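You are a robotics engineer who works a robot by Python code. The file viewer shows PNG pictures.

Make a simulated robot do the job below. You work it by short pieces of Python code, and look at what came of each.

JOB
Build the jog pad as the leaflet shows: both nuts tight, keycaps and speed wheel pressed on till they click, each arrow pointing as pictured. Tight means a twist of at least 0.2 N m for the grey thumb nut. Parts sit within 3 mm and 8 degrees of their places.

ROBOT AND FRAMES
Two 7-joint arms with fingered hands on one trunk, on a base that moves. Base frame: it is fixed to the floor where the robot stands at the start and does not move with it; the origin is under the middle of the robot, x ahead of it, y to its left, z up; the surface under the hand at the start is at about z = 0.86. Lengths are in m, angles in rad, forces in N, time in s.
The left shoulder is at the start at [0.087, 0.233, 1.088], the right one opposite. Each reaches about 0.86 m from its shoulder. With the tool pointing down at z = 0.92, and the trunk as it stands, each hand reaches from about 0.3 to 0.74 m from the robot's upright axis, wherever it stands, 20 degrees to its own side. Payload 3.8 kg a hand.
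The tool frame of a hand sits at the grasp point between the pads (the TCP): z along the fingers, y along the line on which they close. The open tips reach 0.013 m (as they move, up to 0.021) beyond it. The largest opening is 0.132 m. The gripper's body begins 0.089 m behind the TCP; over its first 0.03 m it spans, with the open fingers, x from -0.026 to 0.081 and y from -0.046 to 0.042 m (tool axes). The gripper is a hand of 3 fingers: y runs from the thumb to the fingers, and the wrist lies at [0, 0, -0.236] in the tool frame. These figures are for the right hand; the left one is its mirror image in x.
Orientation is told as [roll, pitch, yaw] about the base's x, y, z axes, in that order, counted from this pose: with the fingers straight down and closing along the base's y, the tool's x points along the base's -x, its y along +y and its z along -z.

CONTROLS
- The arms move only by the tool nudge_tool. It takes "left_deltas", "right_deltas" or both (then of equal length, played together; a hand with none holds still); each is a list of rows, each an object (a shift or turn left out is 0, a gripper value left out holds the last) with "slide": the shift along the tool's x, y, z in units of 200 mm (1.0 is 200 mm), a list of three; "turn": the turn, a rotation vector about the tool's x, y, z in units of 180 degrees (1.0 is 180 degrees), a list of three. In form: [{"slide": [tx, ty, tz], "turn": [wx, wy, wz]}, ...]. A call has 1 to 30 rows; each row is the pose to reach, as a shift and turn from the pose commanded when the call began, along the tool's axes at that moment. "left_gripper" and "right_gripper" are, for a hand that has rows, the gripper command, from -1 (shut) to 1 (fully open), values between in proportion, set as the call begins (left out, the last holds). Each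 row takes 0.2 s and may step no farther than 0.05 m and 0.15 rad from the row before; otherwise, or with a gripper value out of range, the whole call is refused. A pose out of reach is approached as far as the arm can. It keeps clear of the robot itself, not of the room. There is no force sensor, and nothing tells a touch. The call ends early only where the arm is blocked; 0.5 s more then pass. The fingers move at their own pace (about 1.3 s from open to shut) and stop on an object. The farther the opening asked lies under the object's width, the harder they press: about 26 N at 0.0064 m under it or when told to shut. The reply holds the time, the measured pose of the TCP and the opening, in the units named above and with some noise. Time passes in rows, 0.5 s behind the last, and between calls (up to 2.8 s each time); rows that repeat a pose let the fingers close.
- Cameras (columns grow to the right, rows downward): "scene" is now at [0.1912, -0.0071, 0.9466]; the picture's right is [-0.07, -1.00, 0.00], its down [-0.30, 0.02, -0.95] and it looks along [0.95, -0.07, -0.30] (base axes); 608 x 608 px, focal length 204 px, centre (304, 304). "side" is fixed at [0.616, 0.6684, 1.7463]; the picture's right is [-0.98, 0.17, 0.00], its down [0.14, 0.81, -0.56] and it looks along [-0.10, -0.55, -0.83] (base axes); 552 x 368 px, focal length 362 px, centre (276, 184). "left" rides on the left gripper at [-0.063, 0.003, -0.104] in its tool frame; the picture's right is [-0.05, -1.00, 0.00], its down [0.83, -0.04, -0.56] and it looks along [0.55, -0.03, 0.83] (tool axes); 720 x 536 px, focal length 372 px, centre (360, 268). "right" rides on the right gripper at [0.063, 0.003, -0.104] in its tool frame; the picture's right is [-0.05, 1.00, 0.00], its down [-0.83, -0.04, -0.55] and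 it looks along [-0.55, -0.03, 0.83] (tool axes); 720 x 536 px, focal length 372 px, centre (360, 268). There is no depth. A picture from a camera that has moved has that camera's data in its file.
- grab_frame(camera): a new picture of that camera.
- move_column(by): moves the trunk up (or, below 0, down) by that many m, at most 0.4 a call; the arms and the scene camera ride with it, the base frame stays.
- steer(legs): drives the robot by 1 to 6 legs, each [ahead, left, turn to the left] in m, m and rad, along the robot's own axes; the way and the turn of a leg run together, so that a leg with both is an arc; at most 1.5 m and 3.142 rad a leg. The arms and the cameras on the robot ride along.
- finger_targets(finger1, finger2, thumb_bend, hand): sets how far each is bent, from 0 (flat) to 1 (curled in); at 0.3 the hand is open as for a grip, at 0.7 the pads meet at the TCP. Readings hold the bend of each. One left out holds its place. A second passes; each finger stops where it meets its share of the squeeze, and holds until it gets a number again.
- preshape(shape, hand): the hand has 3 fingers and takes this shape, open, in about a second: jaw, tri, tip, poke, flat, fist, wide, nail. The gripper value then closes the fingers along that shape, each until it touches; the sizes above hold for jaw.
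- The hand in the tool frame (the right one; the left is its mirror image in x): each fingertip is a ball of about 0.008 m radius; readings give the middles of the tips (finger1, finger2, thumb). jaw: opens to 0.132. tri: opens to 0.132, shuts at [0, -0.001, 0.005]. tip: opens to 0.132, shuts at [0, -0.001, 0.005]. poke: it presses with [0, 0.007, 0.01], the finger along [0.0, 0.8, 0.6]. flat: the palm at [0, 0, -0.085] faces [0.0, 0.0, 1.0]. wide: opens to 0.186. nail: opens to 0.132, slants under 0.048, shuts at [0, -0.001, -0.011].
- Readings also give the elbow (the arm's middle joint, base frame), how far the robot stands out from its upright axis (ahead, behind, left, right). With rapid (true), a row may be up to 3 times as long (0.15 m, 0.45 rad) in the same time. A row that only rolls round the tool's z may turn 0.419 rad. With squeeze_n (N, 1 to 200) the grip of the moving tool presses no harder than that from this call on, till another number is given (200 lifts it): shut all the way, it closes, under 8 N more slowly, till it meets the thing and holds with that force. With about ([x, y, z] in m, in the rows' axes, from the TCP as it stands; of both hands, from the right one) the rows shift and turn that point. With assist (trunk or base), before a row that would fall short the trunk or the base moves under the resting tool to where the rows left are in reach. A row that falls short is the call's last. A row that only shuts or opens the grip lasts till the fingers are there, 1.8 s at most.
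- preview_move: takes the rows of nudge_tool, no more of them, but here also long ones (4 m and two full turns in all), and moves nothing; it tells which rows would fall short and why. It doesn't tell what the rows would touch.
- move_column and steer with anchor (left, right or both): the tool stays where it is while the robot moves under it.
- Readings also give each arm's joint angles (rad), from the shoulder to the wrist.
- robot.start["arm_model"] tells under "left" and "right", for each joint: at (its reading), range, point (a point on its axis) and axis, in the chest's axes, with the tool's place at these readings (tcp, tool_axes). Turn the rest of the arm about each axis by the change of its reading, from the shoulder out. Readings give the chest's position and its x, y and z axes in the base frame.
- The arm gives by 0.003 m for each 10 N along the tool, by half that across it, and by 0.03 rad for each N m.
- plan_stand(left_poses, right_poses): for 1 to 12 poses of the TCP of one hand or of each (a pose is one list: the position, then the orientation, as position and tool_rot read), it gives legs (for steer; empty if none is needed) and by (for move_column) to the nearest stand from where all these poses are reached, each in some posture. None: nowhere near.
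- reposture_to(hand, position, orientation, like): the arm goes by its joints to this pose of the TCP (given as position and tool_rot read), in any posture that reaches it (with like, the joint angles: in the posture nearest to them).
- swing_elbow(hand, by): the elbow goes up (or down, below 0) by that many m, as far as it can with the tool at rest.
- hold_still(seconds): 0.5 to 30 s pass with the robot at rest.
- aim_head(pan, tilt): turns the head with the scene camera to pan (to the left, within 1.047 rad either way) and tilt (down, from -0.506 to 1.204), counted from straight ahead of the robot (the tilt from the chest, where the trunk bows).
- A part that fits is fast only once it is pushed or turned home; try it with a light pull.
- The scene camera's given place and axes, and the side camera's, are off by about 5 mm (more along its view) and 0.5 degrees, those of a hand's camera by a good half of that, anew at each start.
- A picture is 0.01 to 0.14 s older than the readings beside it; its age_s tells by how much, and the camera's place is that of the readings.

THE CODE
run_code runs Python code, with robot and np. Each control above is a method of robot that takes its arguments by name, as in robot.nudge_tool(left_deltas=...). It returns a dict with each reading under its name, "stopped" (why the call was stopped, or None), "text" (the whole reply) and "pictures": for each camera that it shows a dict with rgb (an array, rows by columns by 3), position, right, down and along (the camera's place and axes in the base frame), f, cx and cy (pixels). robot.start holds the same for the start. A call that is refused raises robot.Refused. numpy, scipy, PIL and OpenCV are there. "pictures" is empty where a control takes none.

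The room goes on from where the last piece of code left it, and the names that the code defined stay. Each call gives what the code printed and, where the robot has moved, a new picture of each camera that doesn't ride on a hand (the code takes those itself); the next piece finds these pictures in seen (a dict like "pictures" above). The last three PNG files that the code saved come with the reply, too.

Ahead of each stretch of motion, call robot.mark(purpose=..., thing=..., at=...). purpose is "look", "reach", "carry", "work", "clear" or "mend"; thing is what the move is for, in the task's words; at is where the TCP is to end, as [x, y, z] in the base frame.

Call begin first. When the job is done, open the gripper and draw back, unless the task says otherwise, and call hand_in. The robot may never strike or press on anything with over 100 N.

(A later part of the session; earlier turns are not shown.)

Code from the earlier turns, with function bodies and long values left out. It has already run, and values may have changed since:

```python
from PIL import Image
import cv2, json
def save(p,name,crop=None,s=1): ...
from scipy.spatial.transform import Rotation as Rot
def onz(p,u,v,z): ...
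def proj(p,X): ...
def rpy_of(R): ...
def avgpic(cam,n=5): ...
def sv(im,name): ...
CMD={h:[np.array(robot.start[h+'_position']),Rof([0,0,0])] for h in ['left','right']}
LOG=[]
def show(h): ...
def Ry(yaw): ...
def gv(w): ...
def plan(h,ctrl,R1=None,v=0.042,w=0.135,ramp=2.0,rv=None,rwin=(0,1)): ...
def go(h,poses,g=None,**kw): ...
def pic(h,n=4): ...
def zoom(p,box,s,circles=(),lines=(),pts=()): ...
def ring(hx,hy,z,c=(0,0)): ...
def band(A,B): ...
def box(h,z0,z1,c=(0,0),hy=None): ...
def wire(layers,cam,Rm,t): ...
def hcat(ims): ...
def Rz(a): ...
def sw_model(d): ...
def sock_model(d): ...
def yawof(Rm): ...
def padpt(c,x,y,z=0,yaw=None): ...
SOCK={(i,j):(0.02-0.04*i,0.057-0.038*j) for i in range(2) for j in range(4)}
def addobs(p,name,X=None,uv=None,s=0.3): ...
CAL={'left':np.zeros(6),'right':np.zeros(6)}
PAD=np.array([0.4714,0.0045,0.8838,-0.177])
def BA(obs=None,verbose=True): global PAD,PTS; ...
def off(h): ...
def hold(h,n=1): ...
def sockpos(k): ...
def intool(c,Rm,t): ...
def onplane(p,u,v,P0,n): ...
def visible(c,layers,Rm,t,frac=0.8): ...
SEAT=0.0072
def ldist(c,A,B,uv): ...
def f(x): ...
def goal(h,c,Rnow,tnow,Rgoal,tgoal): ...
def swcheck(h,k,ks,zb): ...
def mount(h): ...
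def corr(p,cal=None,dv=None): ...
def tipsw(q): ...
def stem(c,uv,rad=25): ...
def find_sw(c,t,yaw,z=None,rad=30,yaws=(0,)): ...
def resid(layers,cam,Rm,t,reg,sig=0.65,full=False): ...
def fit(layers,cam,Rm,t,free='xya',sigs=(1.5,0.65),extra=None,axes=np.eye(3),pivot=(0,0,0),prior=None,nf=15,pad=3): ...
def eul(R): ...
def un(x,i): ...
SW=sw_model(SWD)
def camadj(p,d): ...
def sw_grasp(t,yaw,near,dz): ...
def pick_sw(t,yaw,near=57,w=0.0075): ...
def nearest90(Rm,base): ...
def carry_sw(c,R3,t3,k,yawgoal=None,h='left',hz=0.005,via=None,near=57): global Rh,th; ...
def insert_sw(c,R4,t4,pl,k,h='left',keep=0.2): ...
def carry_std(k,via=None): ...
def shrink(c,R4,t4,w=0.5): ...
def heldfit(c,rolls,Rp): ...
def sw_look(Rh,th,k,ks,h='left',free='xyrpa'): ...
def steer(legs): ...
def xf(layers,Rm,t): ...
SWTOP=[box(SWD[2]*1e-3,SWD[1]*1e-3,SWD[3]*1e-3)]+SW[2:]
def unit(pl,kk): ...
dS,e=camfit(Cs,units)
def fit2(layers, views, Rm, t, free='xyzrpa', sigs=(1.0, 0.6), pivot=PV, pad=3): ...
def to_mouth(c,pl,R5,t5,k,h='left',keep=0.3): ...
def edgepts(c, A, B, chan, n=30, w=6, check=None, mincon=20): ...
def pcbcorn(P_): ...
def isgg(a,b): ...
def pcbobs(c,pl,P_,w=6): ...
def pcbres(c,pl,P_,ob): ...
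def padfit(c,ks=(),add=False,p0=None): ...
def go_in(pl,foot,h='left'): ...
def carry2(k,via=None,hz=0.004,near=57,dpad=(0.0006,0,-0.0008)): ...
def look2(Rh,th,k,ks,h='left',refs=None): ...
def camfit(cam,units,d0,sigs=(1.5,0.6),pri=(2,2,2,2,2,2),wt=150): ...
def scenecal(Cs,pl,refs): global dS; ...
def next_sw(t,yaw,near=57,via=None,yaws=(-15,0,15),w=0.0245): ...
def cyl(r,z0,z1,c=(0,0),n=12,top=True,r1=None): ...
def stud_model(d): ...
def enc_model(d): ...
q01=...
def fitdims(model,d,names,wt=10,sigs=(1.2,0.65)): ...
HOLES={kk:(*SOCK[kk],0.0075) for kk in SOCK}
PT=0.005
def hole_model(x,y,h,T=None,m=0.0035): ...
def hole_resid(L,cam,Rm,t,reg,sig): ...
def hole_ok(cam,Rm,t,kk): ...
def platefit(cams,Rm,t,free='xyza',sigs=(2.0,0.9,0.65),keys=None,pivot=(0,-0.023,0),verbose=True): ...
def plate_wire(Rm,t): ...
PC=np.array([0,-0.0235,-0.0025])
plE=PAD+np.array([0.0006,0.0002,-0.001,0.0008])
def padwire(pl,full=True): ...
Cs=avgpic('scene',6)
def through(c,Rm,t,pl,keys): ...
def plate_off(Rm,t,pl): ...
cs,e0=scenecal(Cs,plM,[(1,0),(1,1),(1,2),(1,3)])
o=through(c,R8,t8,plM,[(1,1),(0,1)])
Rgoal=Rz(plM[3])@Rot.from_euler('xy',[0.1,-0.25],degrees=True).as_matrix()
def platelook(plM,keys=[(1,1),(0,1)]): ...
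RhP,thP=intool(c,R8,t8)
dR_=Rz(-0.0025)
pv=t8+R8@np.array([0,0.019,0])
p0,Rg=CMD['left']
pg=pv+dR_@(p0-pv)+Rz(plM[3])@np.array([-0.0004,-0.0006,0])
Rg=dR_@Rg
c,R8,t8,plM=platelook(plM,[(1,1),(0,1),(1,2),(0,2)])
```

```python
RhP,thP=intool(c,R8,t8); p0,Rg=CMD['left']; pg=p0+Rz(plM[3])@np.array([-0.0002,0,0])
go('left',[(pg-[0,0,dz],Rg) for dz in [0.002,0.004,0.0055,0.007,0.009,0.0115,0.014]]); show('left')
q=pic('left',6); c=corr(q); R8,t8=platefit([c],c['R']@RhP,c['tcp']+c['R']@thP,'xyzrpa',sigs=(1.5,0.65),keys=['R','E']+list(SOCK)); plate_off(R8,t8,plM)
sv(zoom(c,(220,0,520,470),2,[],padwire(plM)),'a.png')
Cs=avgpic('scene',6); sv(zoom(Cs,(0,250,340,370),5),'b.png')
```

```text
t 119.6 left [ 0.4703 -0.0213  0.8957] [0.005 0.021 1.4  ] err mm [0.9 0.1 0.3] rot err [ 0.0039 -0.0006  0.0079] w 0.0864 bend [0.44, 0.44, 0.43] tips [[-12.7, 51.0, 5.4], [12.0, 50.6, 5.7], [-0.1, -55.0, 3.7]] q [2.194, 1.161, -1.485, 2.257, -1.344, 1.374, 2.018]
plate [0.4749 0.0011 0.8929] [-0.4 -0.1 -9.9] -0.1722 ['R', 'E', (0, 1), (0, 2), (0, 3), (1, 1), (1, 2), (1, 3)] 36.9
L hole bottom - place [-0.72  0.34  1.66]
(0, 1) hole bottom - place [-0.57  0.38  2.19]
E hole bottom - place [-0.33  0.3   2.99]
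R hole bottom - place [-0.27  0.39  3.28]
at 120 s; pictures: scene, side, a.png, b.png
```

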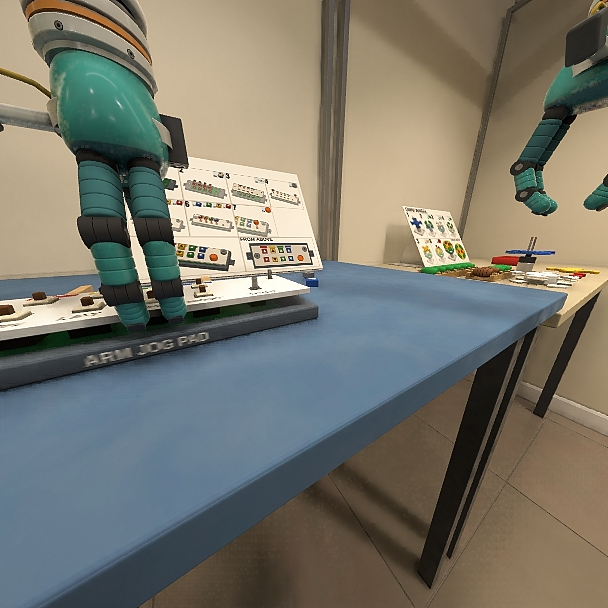

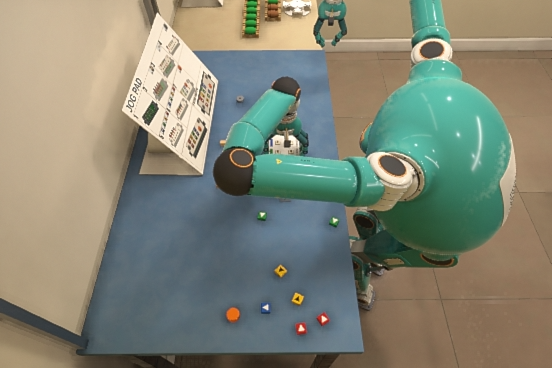

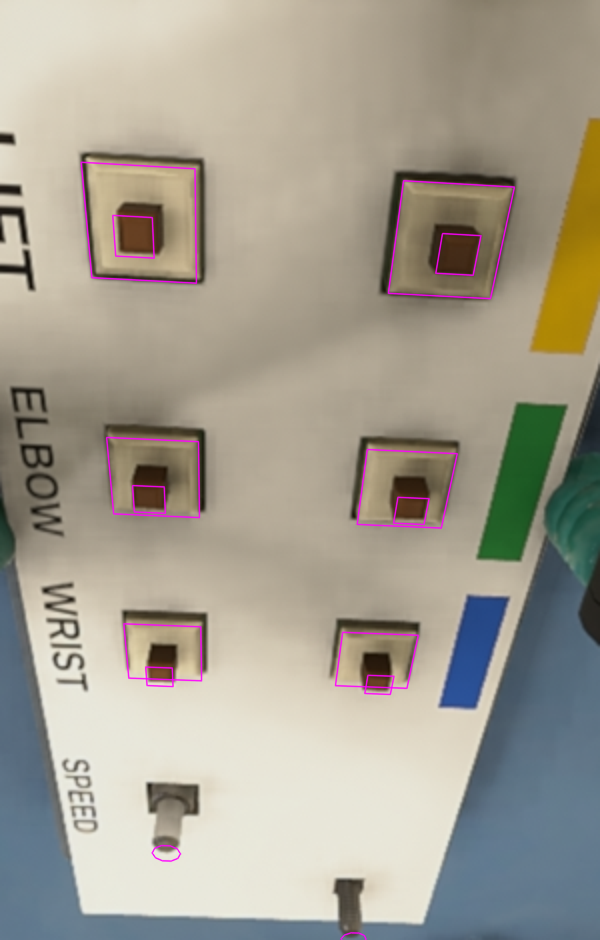

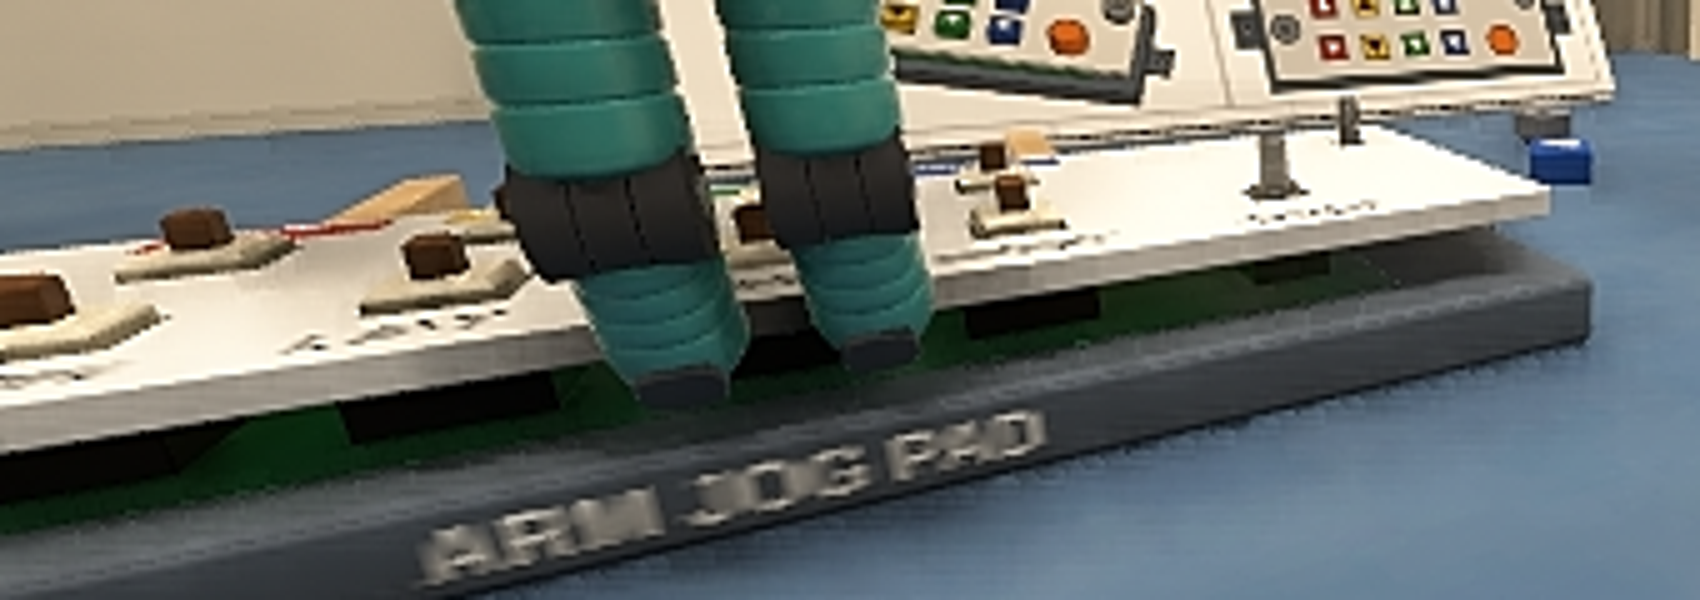

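```python
p0,Rg=CMD['left']
go('left',[(p0-[0,0,0.0015],Rg)]); show('left')
p0,Rg=CMD['left']
robot.mark(purpose='clear',thing='plate',at=(p0+[0,0,0.07]).tolist())
go('left',hold('left',2)+plan('left',[p0+[0,0,0.075]],Ry(rpy_of(Rg)[2]),v=0.03,ramp=1.5),gv(0.104)); show('left')
qpl=pic('left',6); c=corr(qpl); save(qpl,'a.png',None,2)
Cs=avgpic('scene',6); sv(zoom(Cs,(0,250,340,370),5),'b.png')
robot.mark(purpose='reach',thing='thumb nut',at=[0.373,0.092,0.875])
r=steer([[-0.0424,-0.1253,0.6]])
```

```text
t 120.1 left [ 0.4703 -0.0214  0.8956] [0.005 0.021 1.4  ] err mm [0.9 0.  1.7] rot err [ 0.0039 -0.0006  0.0079] w 0.0864 bend [0.44, 0.44, 0.43] tips [[-12.7, 51.0, 5.4], [12.0, 50.6, 5.7], [-0.1, -55.0, 3.7]] q [2.194, 1.161, -1.485, 2.257, -1.344, 1.374, 2.019]
t 126.7 left [ 0.4691 -0.022   0.9696] [0.    0.004 1.392] err mm [-0.3 -0.6  0.7] rot err [-0.0039  0.0007 -0.0001] w 0.0995 bend [0.39, 0.39, 0.4] tips [[-11.2, 59.3, 5.0], [11.4, 59.9, 4.9], [-0.8, -60.9, 4.1]] q [2.327, 1.178, -1.407, 2.18, -1.155, 1.504, 1.96]
t 129.1 left [0.4041 0.1114 0.9694] [0.002 0.004 1.996] err mm [-2.1  6.8  0.5] rot err [-0.0045  0.0002  0.0029] w 0.0995 bend [0.39, 0.39, 0.4] tips [[-11.2, 59.3, 5.0], [11.4, 59.9, 4.9], [-0.8, -60.9, 4.1]] q [2.327, 1.178, -1.407, 2.178, -1.155, 1.506, 1.96]
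t 129.1 right [ 0.4342 -0.3288  0.9846] [-0.001 -0.001 -1.246] err mm [-1.4  7.9 -0.4] rot err [-0.0013  0.0006 -0.002 ] w 0.0214 bend [0.64, 0.63, 0.63] tips [[12.4, 18.7, 5.4], [-12.1, 18.5, 5.7], [0.1, -20.0, 3.6]] q [1.834, 1.693, -0.998, 2.011, 1.909, -1.749, 0.454]
[ 0.1015  0.1218 -0.643 ] [ 0.0218  0.0147 -0.042 ] [0.0584, 0.0162, 1.0757] []
at 129 s; pictures: scene, side, a.png, b.png
```

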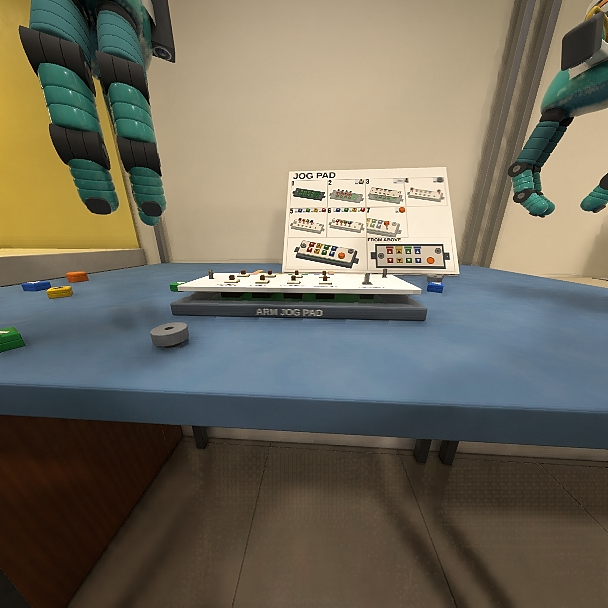

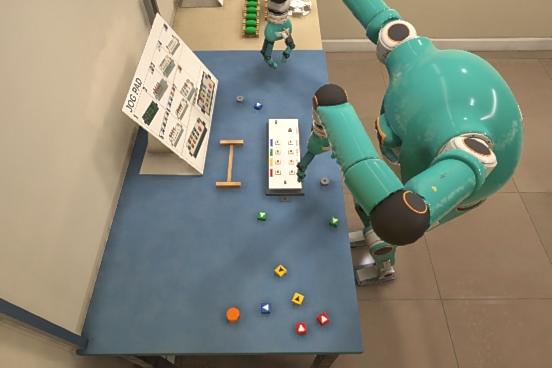

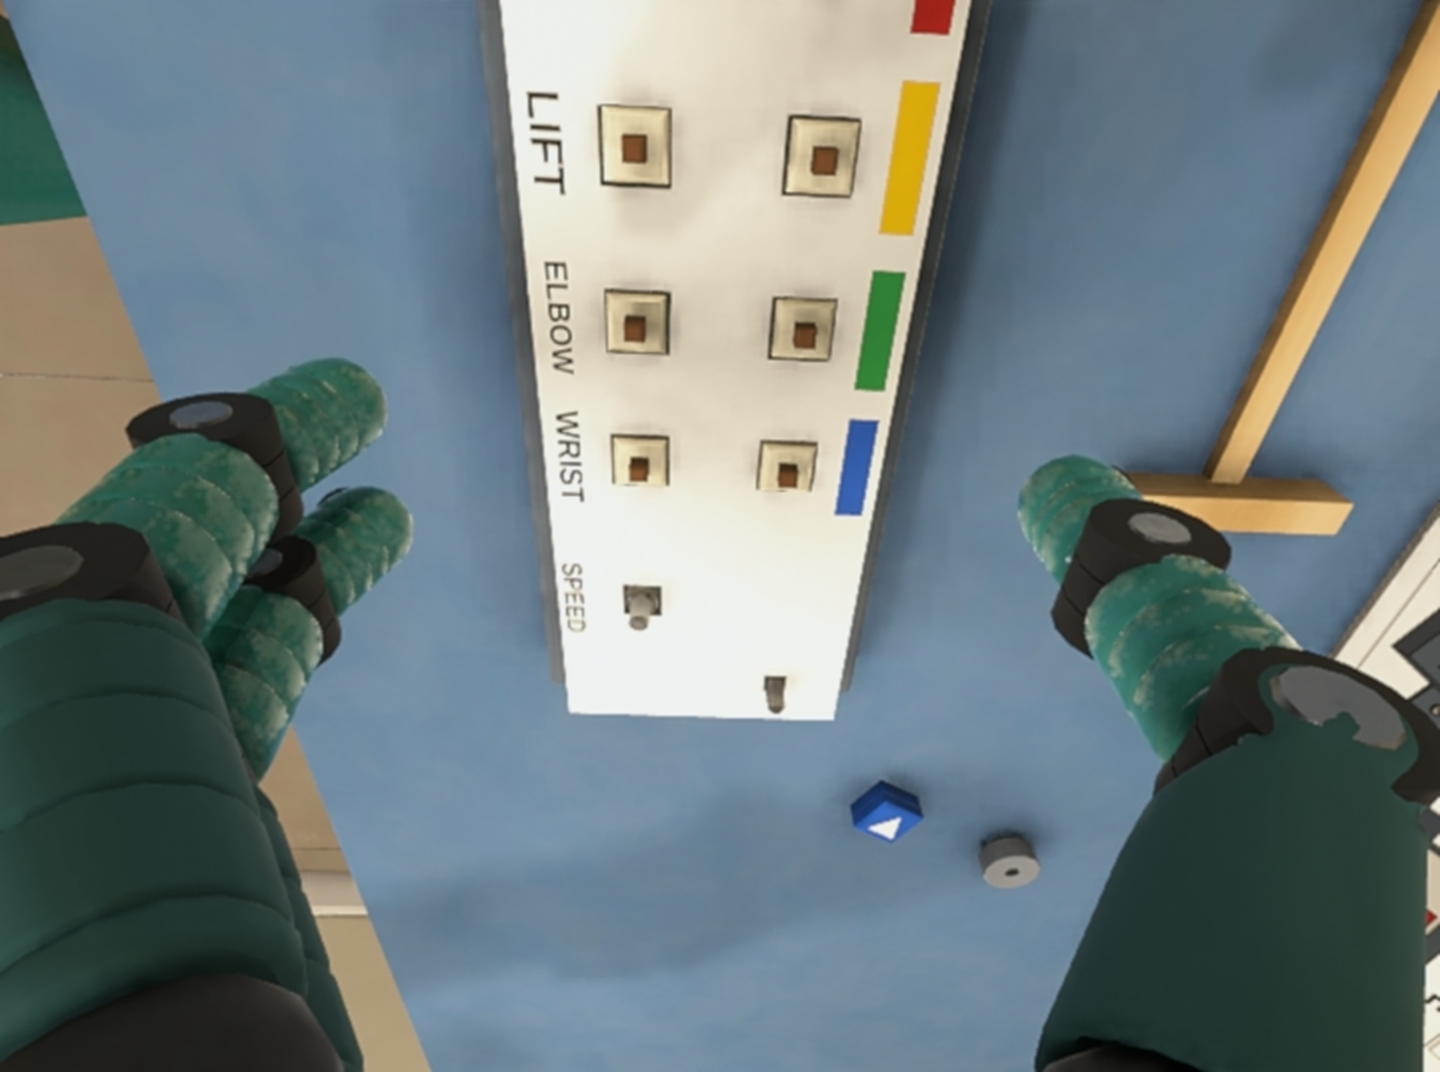

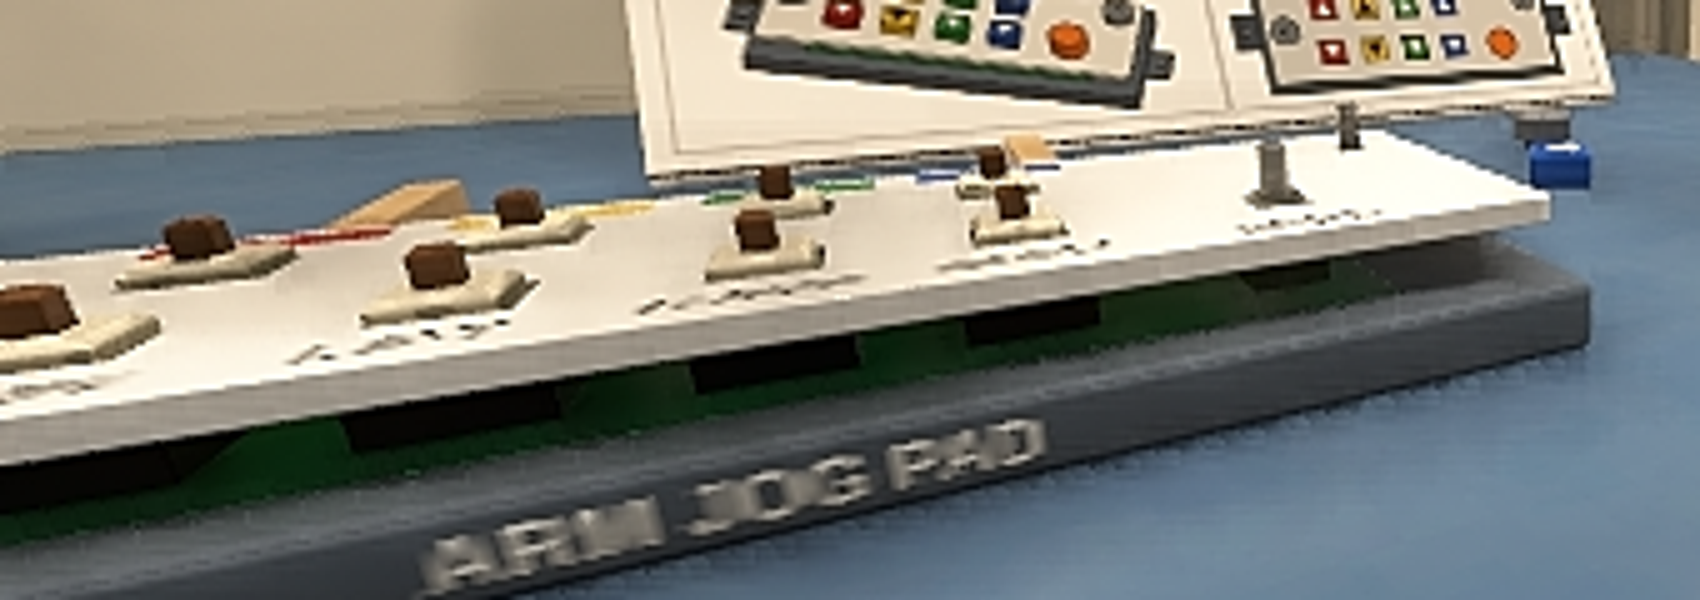

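```python
for h in CMD: CMD[h][0]=CMD[h][0]+[-0.0017,0.0071,0]
qn=pic('left',6); c=corr(qn); save(qn,'a.png',None,2)
Cs=avgpic('scene',8); sv(hcat([zoom(Cs,(135,310,205,360),12),zoom(q01,(0,165,75,260),7)]),'b.png')
print(proj(c,PTS['nutL']),LOG[-1]['text'])
```

```text
[285.3893 165.4139] t: 129.1
left_position: [0.4041, 0.1114, 0.9694]
left_tool_rot: [0.002, 0.004, 1.996]
left_gripper_width: 0.0995
left_shape: jaw
left_bend: [0.39, 0.39, 0.4]
left_fingertips: [[-0.0112, 0.0593, 0.005], [0.0114, 0.0599, 0.0049], [-0.0008, -0.0609, 0.0041]]
left_joint angles: [2.327, 1.178, -1.407, 2.178, -1.155, 1.506, 1.96]
left_elbow: [0.3613, 0.4084, 1.2099]
right_position: [0.4342, -0.3288, 0.9846]
right_tool_rot: [-0.001, -0.001, -1.246]
right_gripper_width: 0.0214
right_shape: tip
right_bend: [0.64, 0.63, 0.63]
right_fingertips: [[0.0124, 0.0187, 0.0054], [-0.0121, 0.0185, 0.0057], [0.0001, -0.02, 0.0036]]
right_joint angles: [1.834, 1.693, -0.998, 2.011, 1.909, -1.749, 0.454]
right_elbow: [0.209, -0.5132, 1.1598]
trunk travel left (down, up): [-0.376, 0.106]
robot x, y, heading: [0.0218, 0.0147, -0.042]
stands out: [0.492, 0.28, 0.469, 0.595]
chest position: [0.0584, 0.0162, 1.0757]
chest axes: [[0.8927, -0.036, -0.4493], [0.0403, 0.9992, 0.0002], [0.4489, -0.0183, 0.8934]]
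head pan, tilt: [-0.073, 0.309]
at 129 s; pictures: a.png, b.png
```

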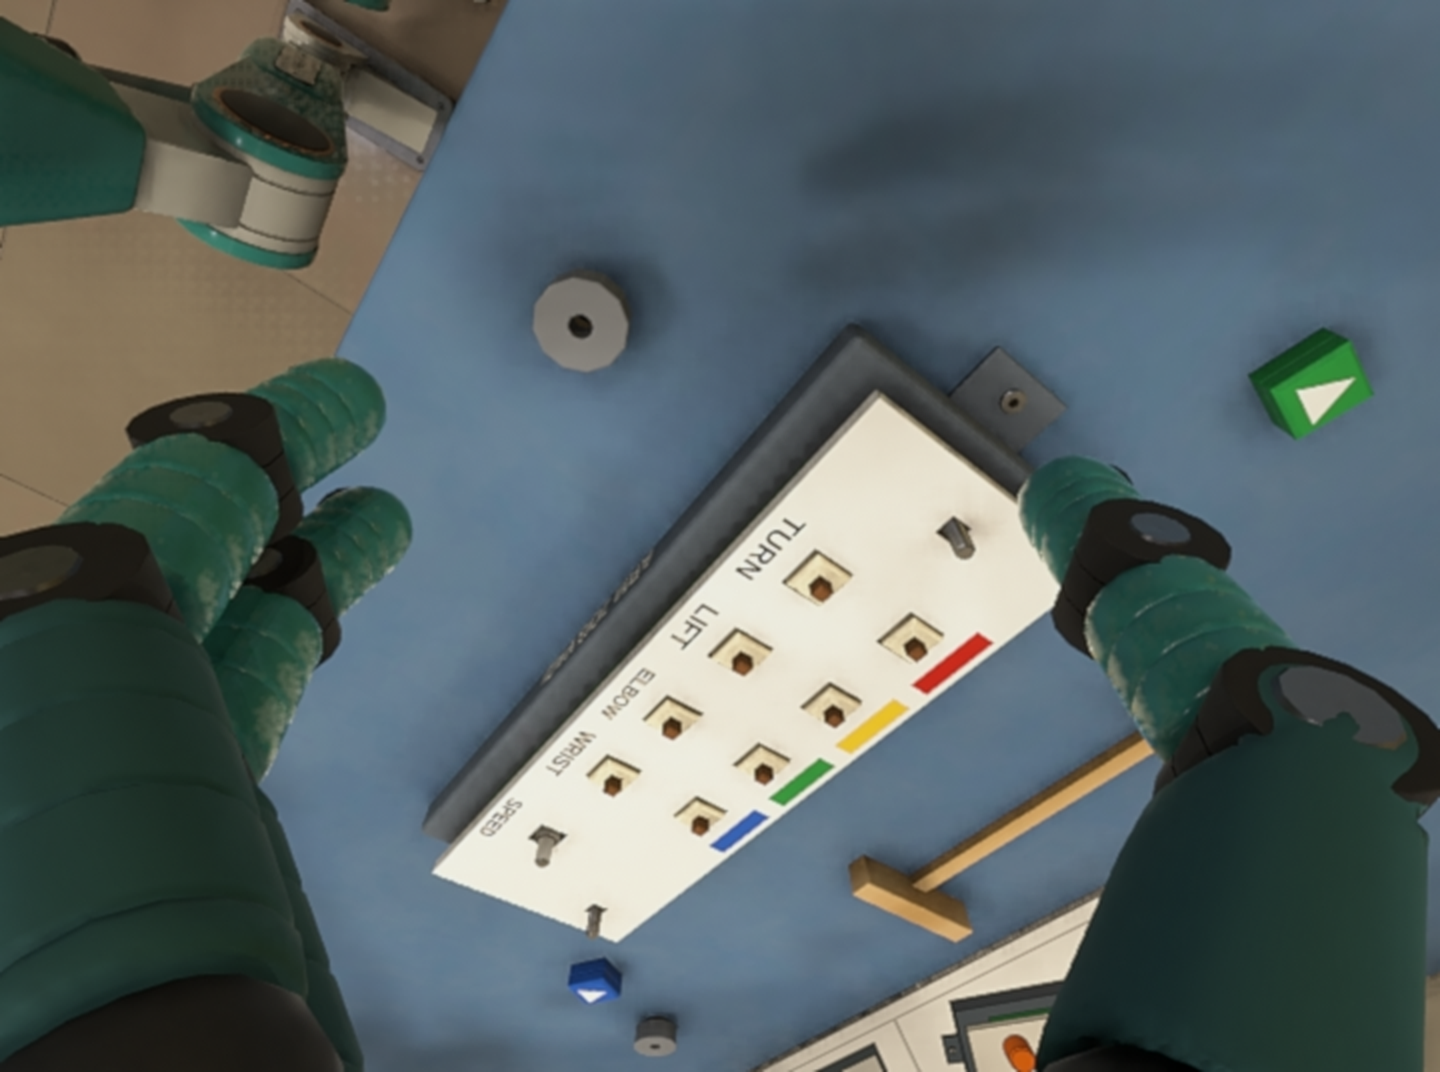

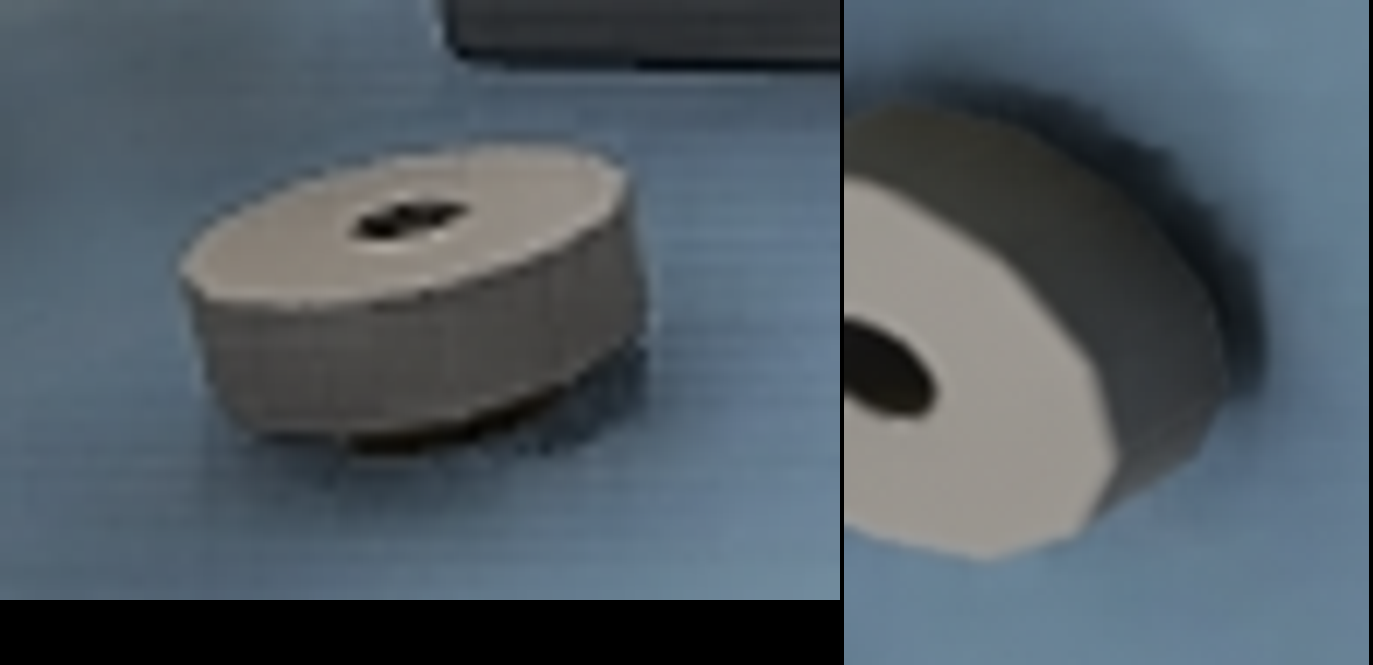

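```python
import inspect
print(CAL)
save(qn['rgb'],'a.png') if False else None
```

```text
{'left': array([ 0.7261, -2.0256,  0.5297,  6.2966,  0.1431, -3.57  ]), 'right': array([-2.2377, -3.2933, -1.4986,  4.2869,  3.0875, -4.6309])}
at 129 s; pictures: none, as the robot has not moved
```

```python
qn=pic('left',6); qr=pic('right',6)
save(qn,'a.png',s=1.5); save(qr,'b.png',s=1.5)
Cs=avgpic('scene',4); Cd=avgpic('side',4)
sv(hcat([np.array(Image.fromarray(Cs['rgb']).crop((100,200,608,500)).resize((1016,600))),np.array(Image.fromarray(Cd['rgb']).resize((900,600)))]),'c.png')
show('left');show('right')
```

```text
t 129.1 left [0.4041 0.1114 0.9694] [0.002 0.004 1.996] err mm [-0.4 -0.3  0.5] rot err [-0.0045  0.0002  0.0029] w 0.0995 bend [0.39, 0.39, 0.4] tips [[-11.2, 59.3, 5.0], [11.4, 59.9, 4.9], [-0.8, -60.9, 4.1]] q [2.327, 1.178, -1.407, 2.178, -1.155, 1.506, 1.96]
t 129.1 right [ 0.4342 -0.3288  0.9846] [-0.001 -0.001 -1.246] err mm [ 0.3  0.8 -0.4] rot err [-0.0013  0.0006 -0.002 ] w 0.0214 bend [0.64, 0.63, 0.63] tips [[12.4, 18.7, 5.4], [-12.1, 18.5, 5.7], [0.1, -20.0, 3.6]] q [1.834, 1.693, -0.998, 2.011, 1.909, -1.749, 0.454]
at 129 s; pictures: a.png, b.png, c.png
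```

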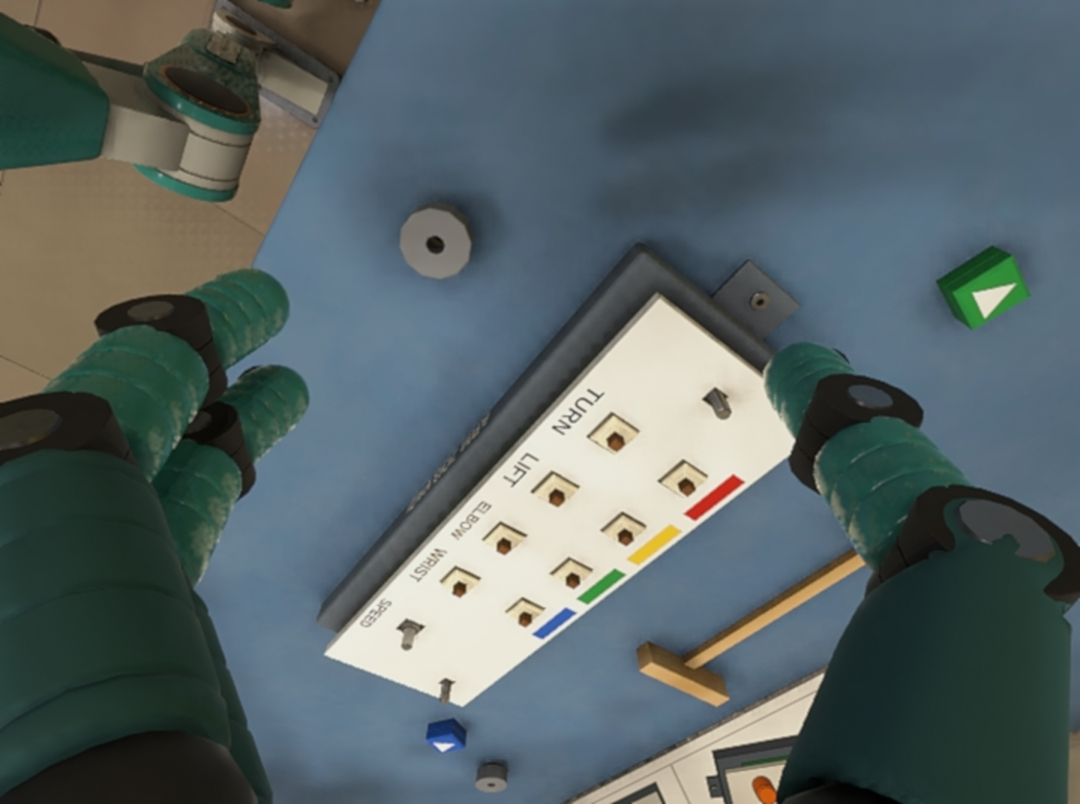

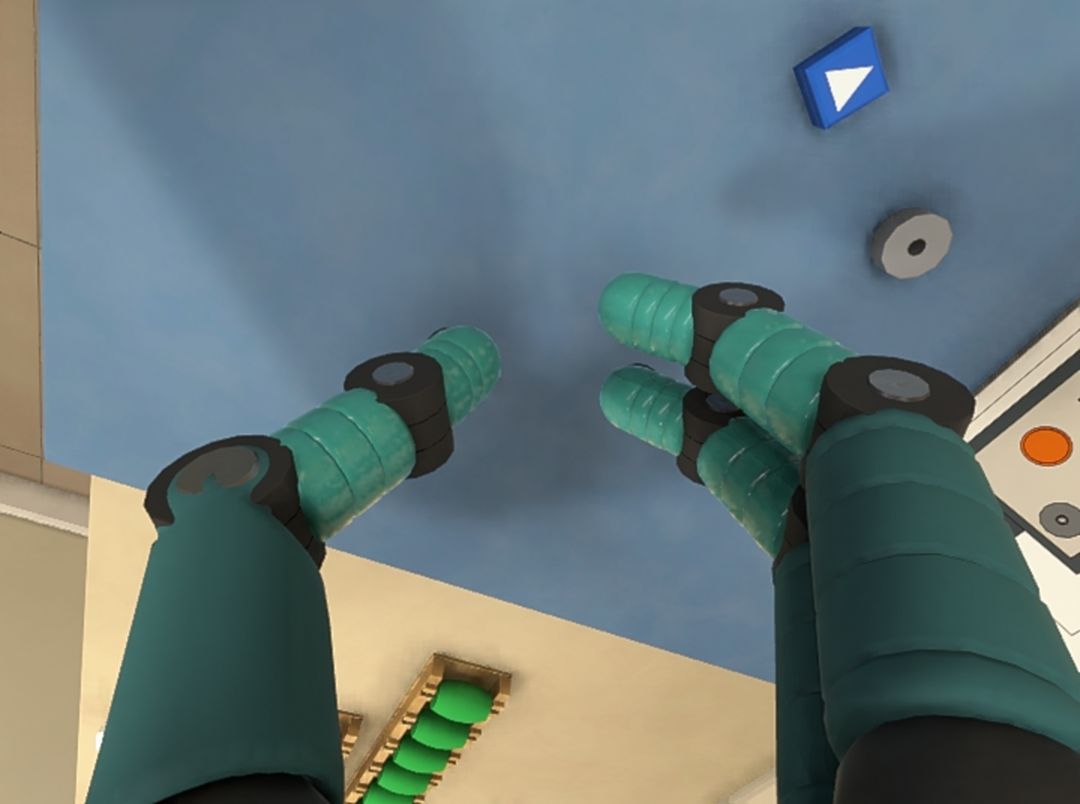

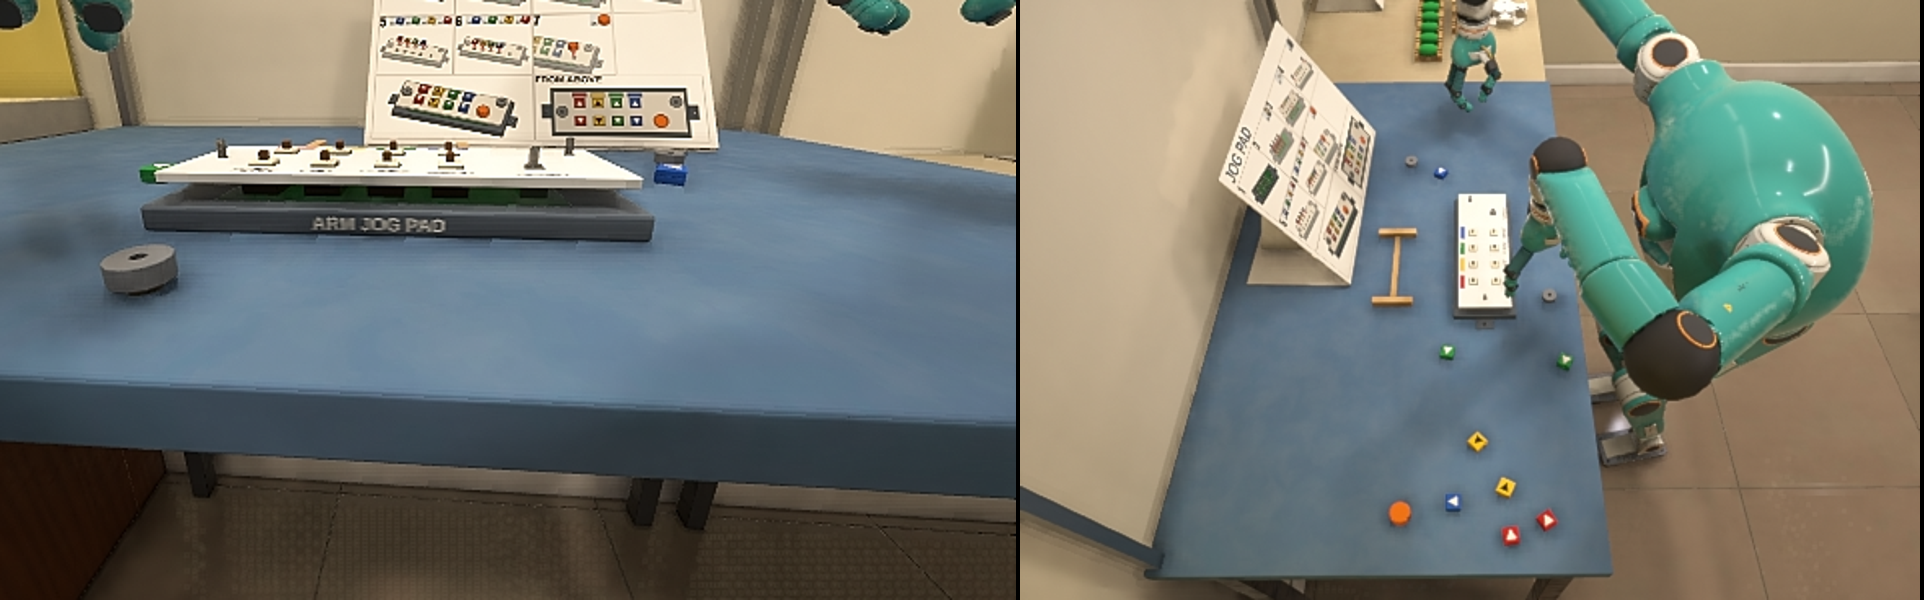

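```python
c=corr(qn); Cs=avgpic('scene',10)
sv(hcat([zoom(c,(255,125,325,195),9),zoom(Cs,(140,305,200,360),11),zoom(corr(qr),(570,125,645,195),9)]),'a.png')
sv(hcat([zoom(c,(455,245,505,295),10),zoom(c,(255,400,315,480),7),zoom(Cs,(195,260,235,295),14),zoom(Cs,(350,255,455,300),8)]),'b.png')
print(onz(c,290.5,162.5,0.8748), c['position'],Cs['position'])
print(SW if False else '', [len(L) for L in SWTOP]); print(HOLES)
```

```text
[0.3745 0.0945 0.8748] [0.3771 0.168  1.0729] [0.2083 0.0027 0.9473]
 [5, 9, 5]
{(0, 0): (0.02, 0.057, 0.0075), (0, 1): (0.02, 0.019000000000000003, 0.0075), (0, 2): (0.02, -0.018999999999999996, 0.0075), (0, 3): (0.02, -0.05699999999999999, 0.0075), (1, 0): (-0.02, 0.057, 0.0075), (1, 1): (-0.02, 0.019000000000000003, 0.0075), (1, 2): (-0.02, -0.018999999999999996, 0.0075), (1, 3): (-0.02, -0.05699999999999999, 0.0075), 'L': (0, 0.094, 0.0036), 'R': (0.024, -0.14, 0.0036), 'E': (-0.02, -0.106, 0.0055)}
at 129 s; pictures: a.png
```

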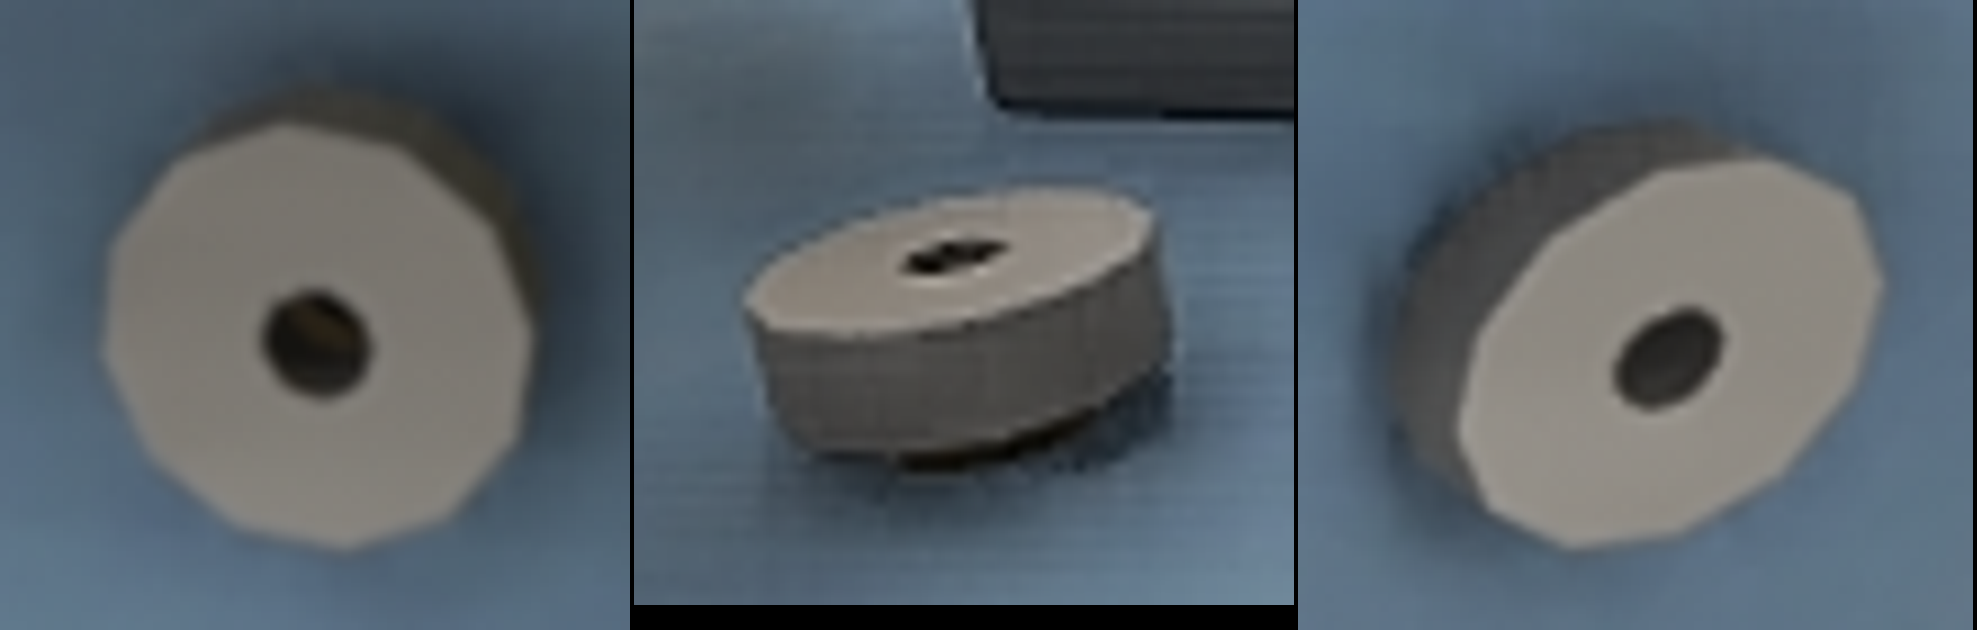

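View b.png

```text
The path b.png is not an absolute path, it should start with `/`. Maybe you meant /b.png?
```

```python
import os; print(os.getcwd(), os.listdir('.'))
sv(hcat([zoom(c,(455,245,505,295),10),zoom(c,(255,400,315,480),7),zoom(Cs,(195,260,235,295),14),zoom(Cs,(350,255,455,300),6)]),'d.png')
```

```text
/workdir/runs/start0 ['now.json', '.link', '.new', 'a.png', '.mark', 'c.png', '.shown', 'printed.txt', 'pics', 'b.png']
at 129 s; pictures: none, as the robot has not moved
```

View /workdir/runs/start0/d.png

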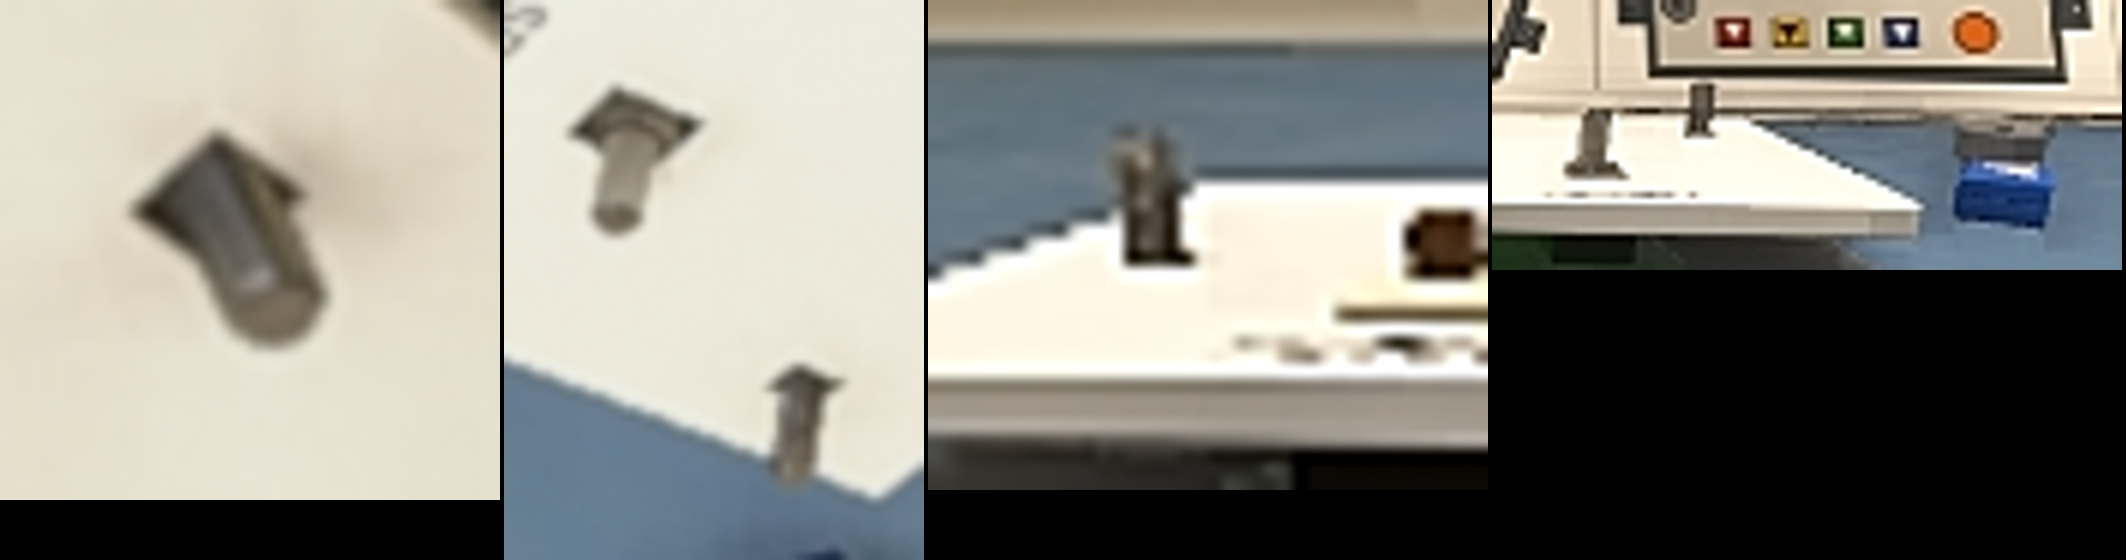

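```python
print([ (np.vstack(L).min(0)*1000).round(1).tolist()+(np.vstack(L).max(0)*1000).round(1).tolist() for L in SWTOP])
PT=0.0077
def plate_model(d=(46,110,-157,2.7,7.7)):
    hx,y1,y0,z0,z1=np.array(d)*1e-3
    return [box(hx,z0,z1,(0,(y0+y1)/2),(y1-y0)/2)]
def studtop(xy,r=0.003,z2=0.021,ch=0.0015,rt=0.0022,hh=0.0036):
    return [[ring(hh,hh,PT,xy)],cyl(r,PT,z2-ch,xy,12,top=False)+cyl(r,z2-ch,z2,xy,12,r1=rt)]
def swabove(kk):
    xy=SOCK[kk]
    return [[ring(0.0075,0.0075,PT,xy)],band(ring(0.0068,0.0068,PT,xy),ring(0.0068,0.0068,0.011,xy))+[ring(0.0068,0.0068,0.011,xy)],box(0.00235,0.011,0.0167,xy)]
Rp=Rz(PAD[3]); tp=np.array(PAD[:3])
allL=plate_model()+studtop((0,0.094))+studtop((0.024,-0.14))+sum([swabove(k) for k in SOCK],[])
sv(zoom(c,(200,180,560,490),3,lines=wire(allL,c,Rp,tp)),'a.png')
sv(zoom(Cs,(160,250,440,330),7,lines=wire(allL,Cs,Rp,tp)),'b.png')
```

```text
[[-8.8, -8.8, 6.7, 8.8, 8.8, 9.9], [-7.0, -7.0, 9.9, 7.0, 7.0, 18.1], [-2.4, -2.4, 18.1, 2.4, 2.4, 23.9]]
at 129 s; pictures: a.png, b.png
```

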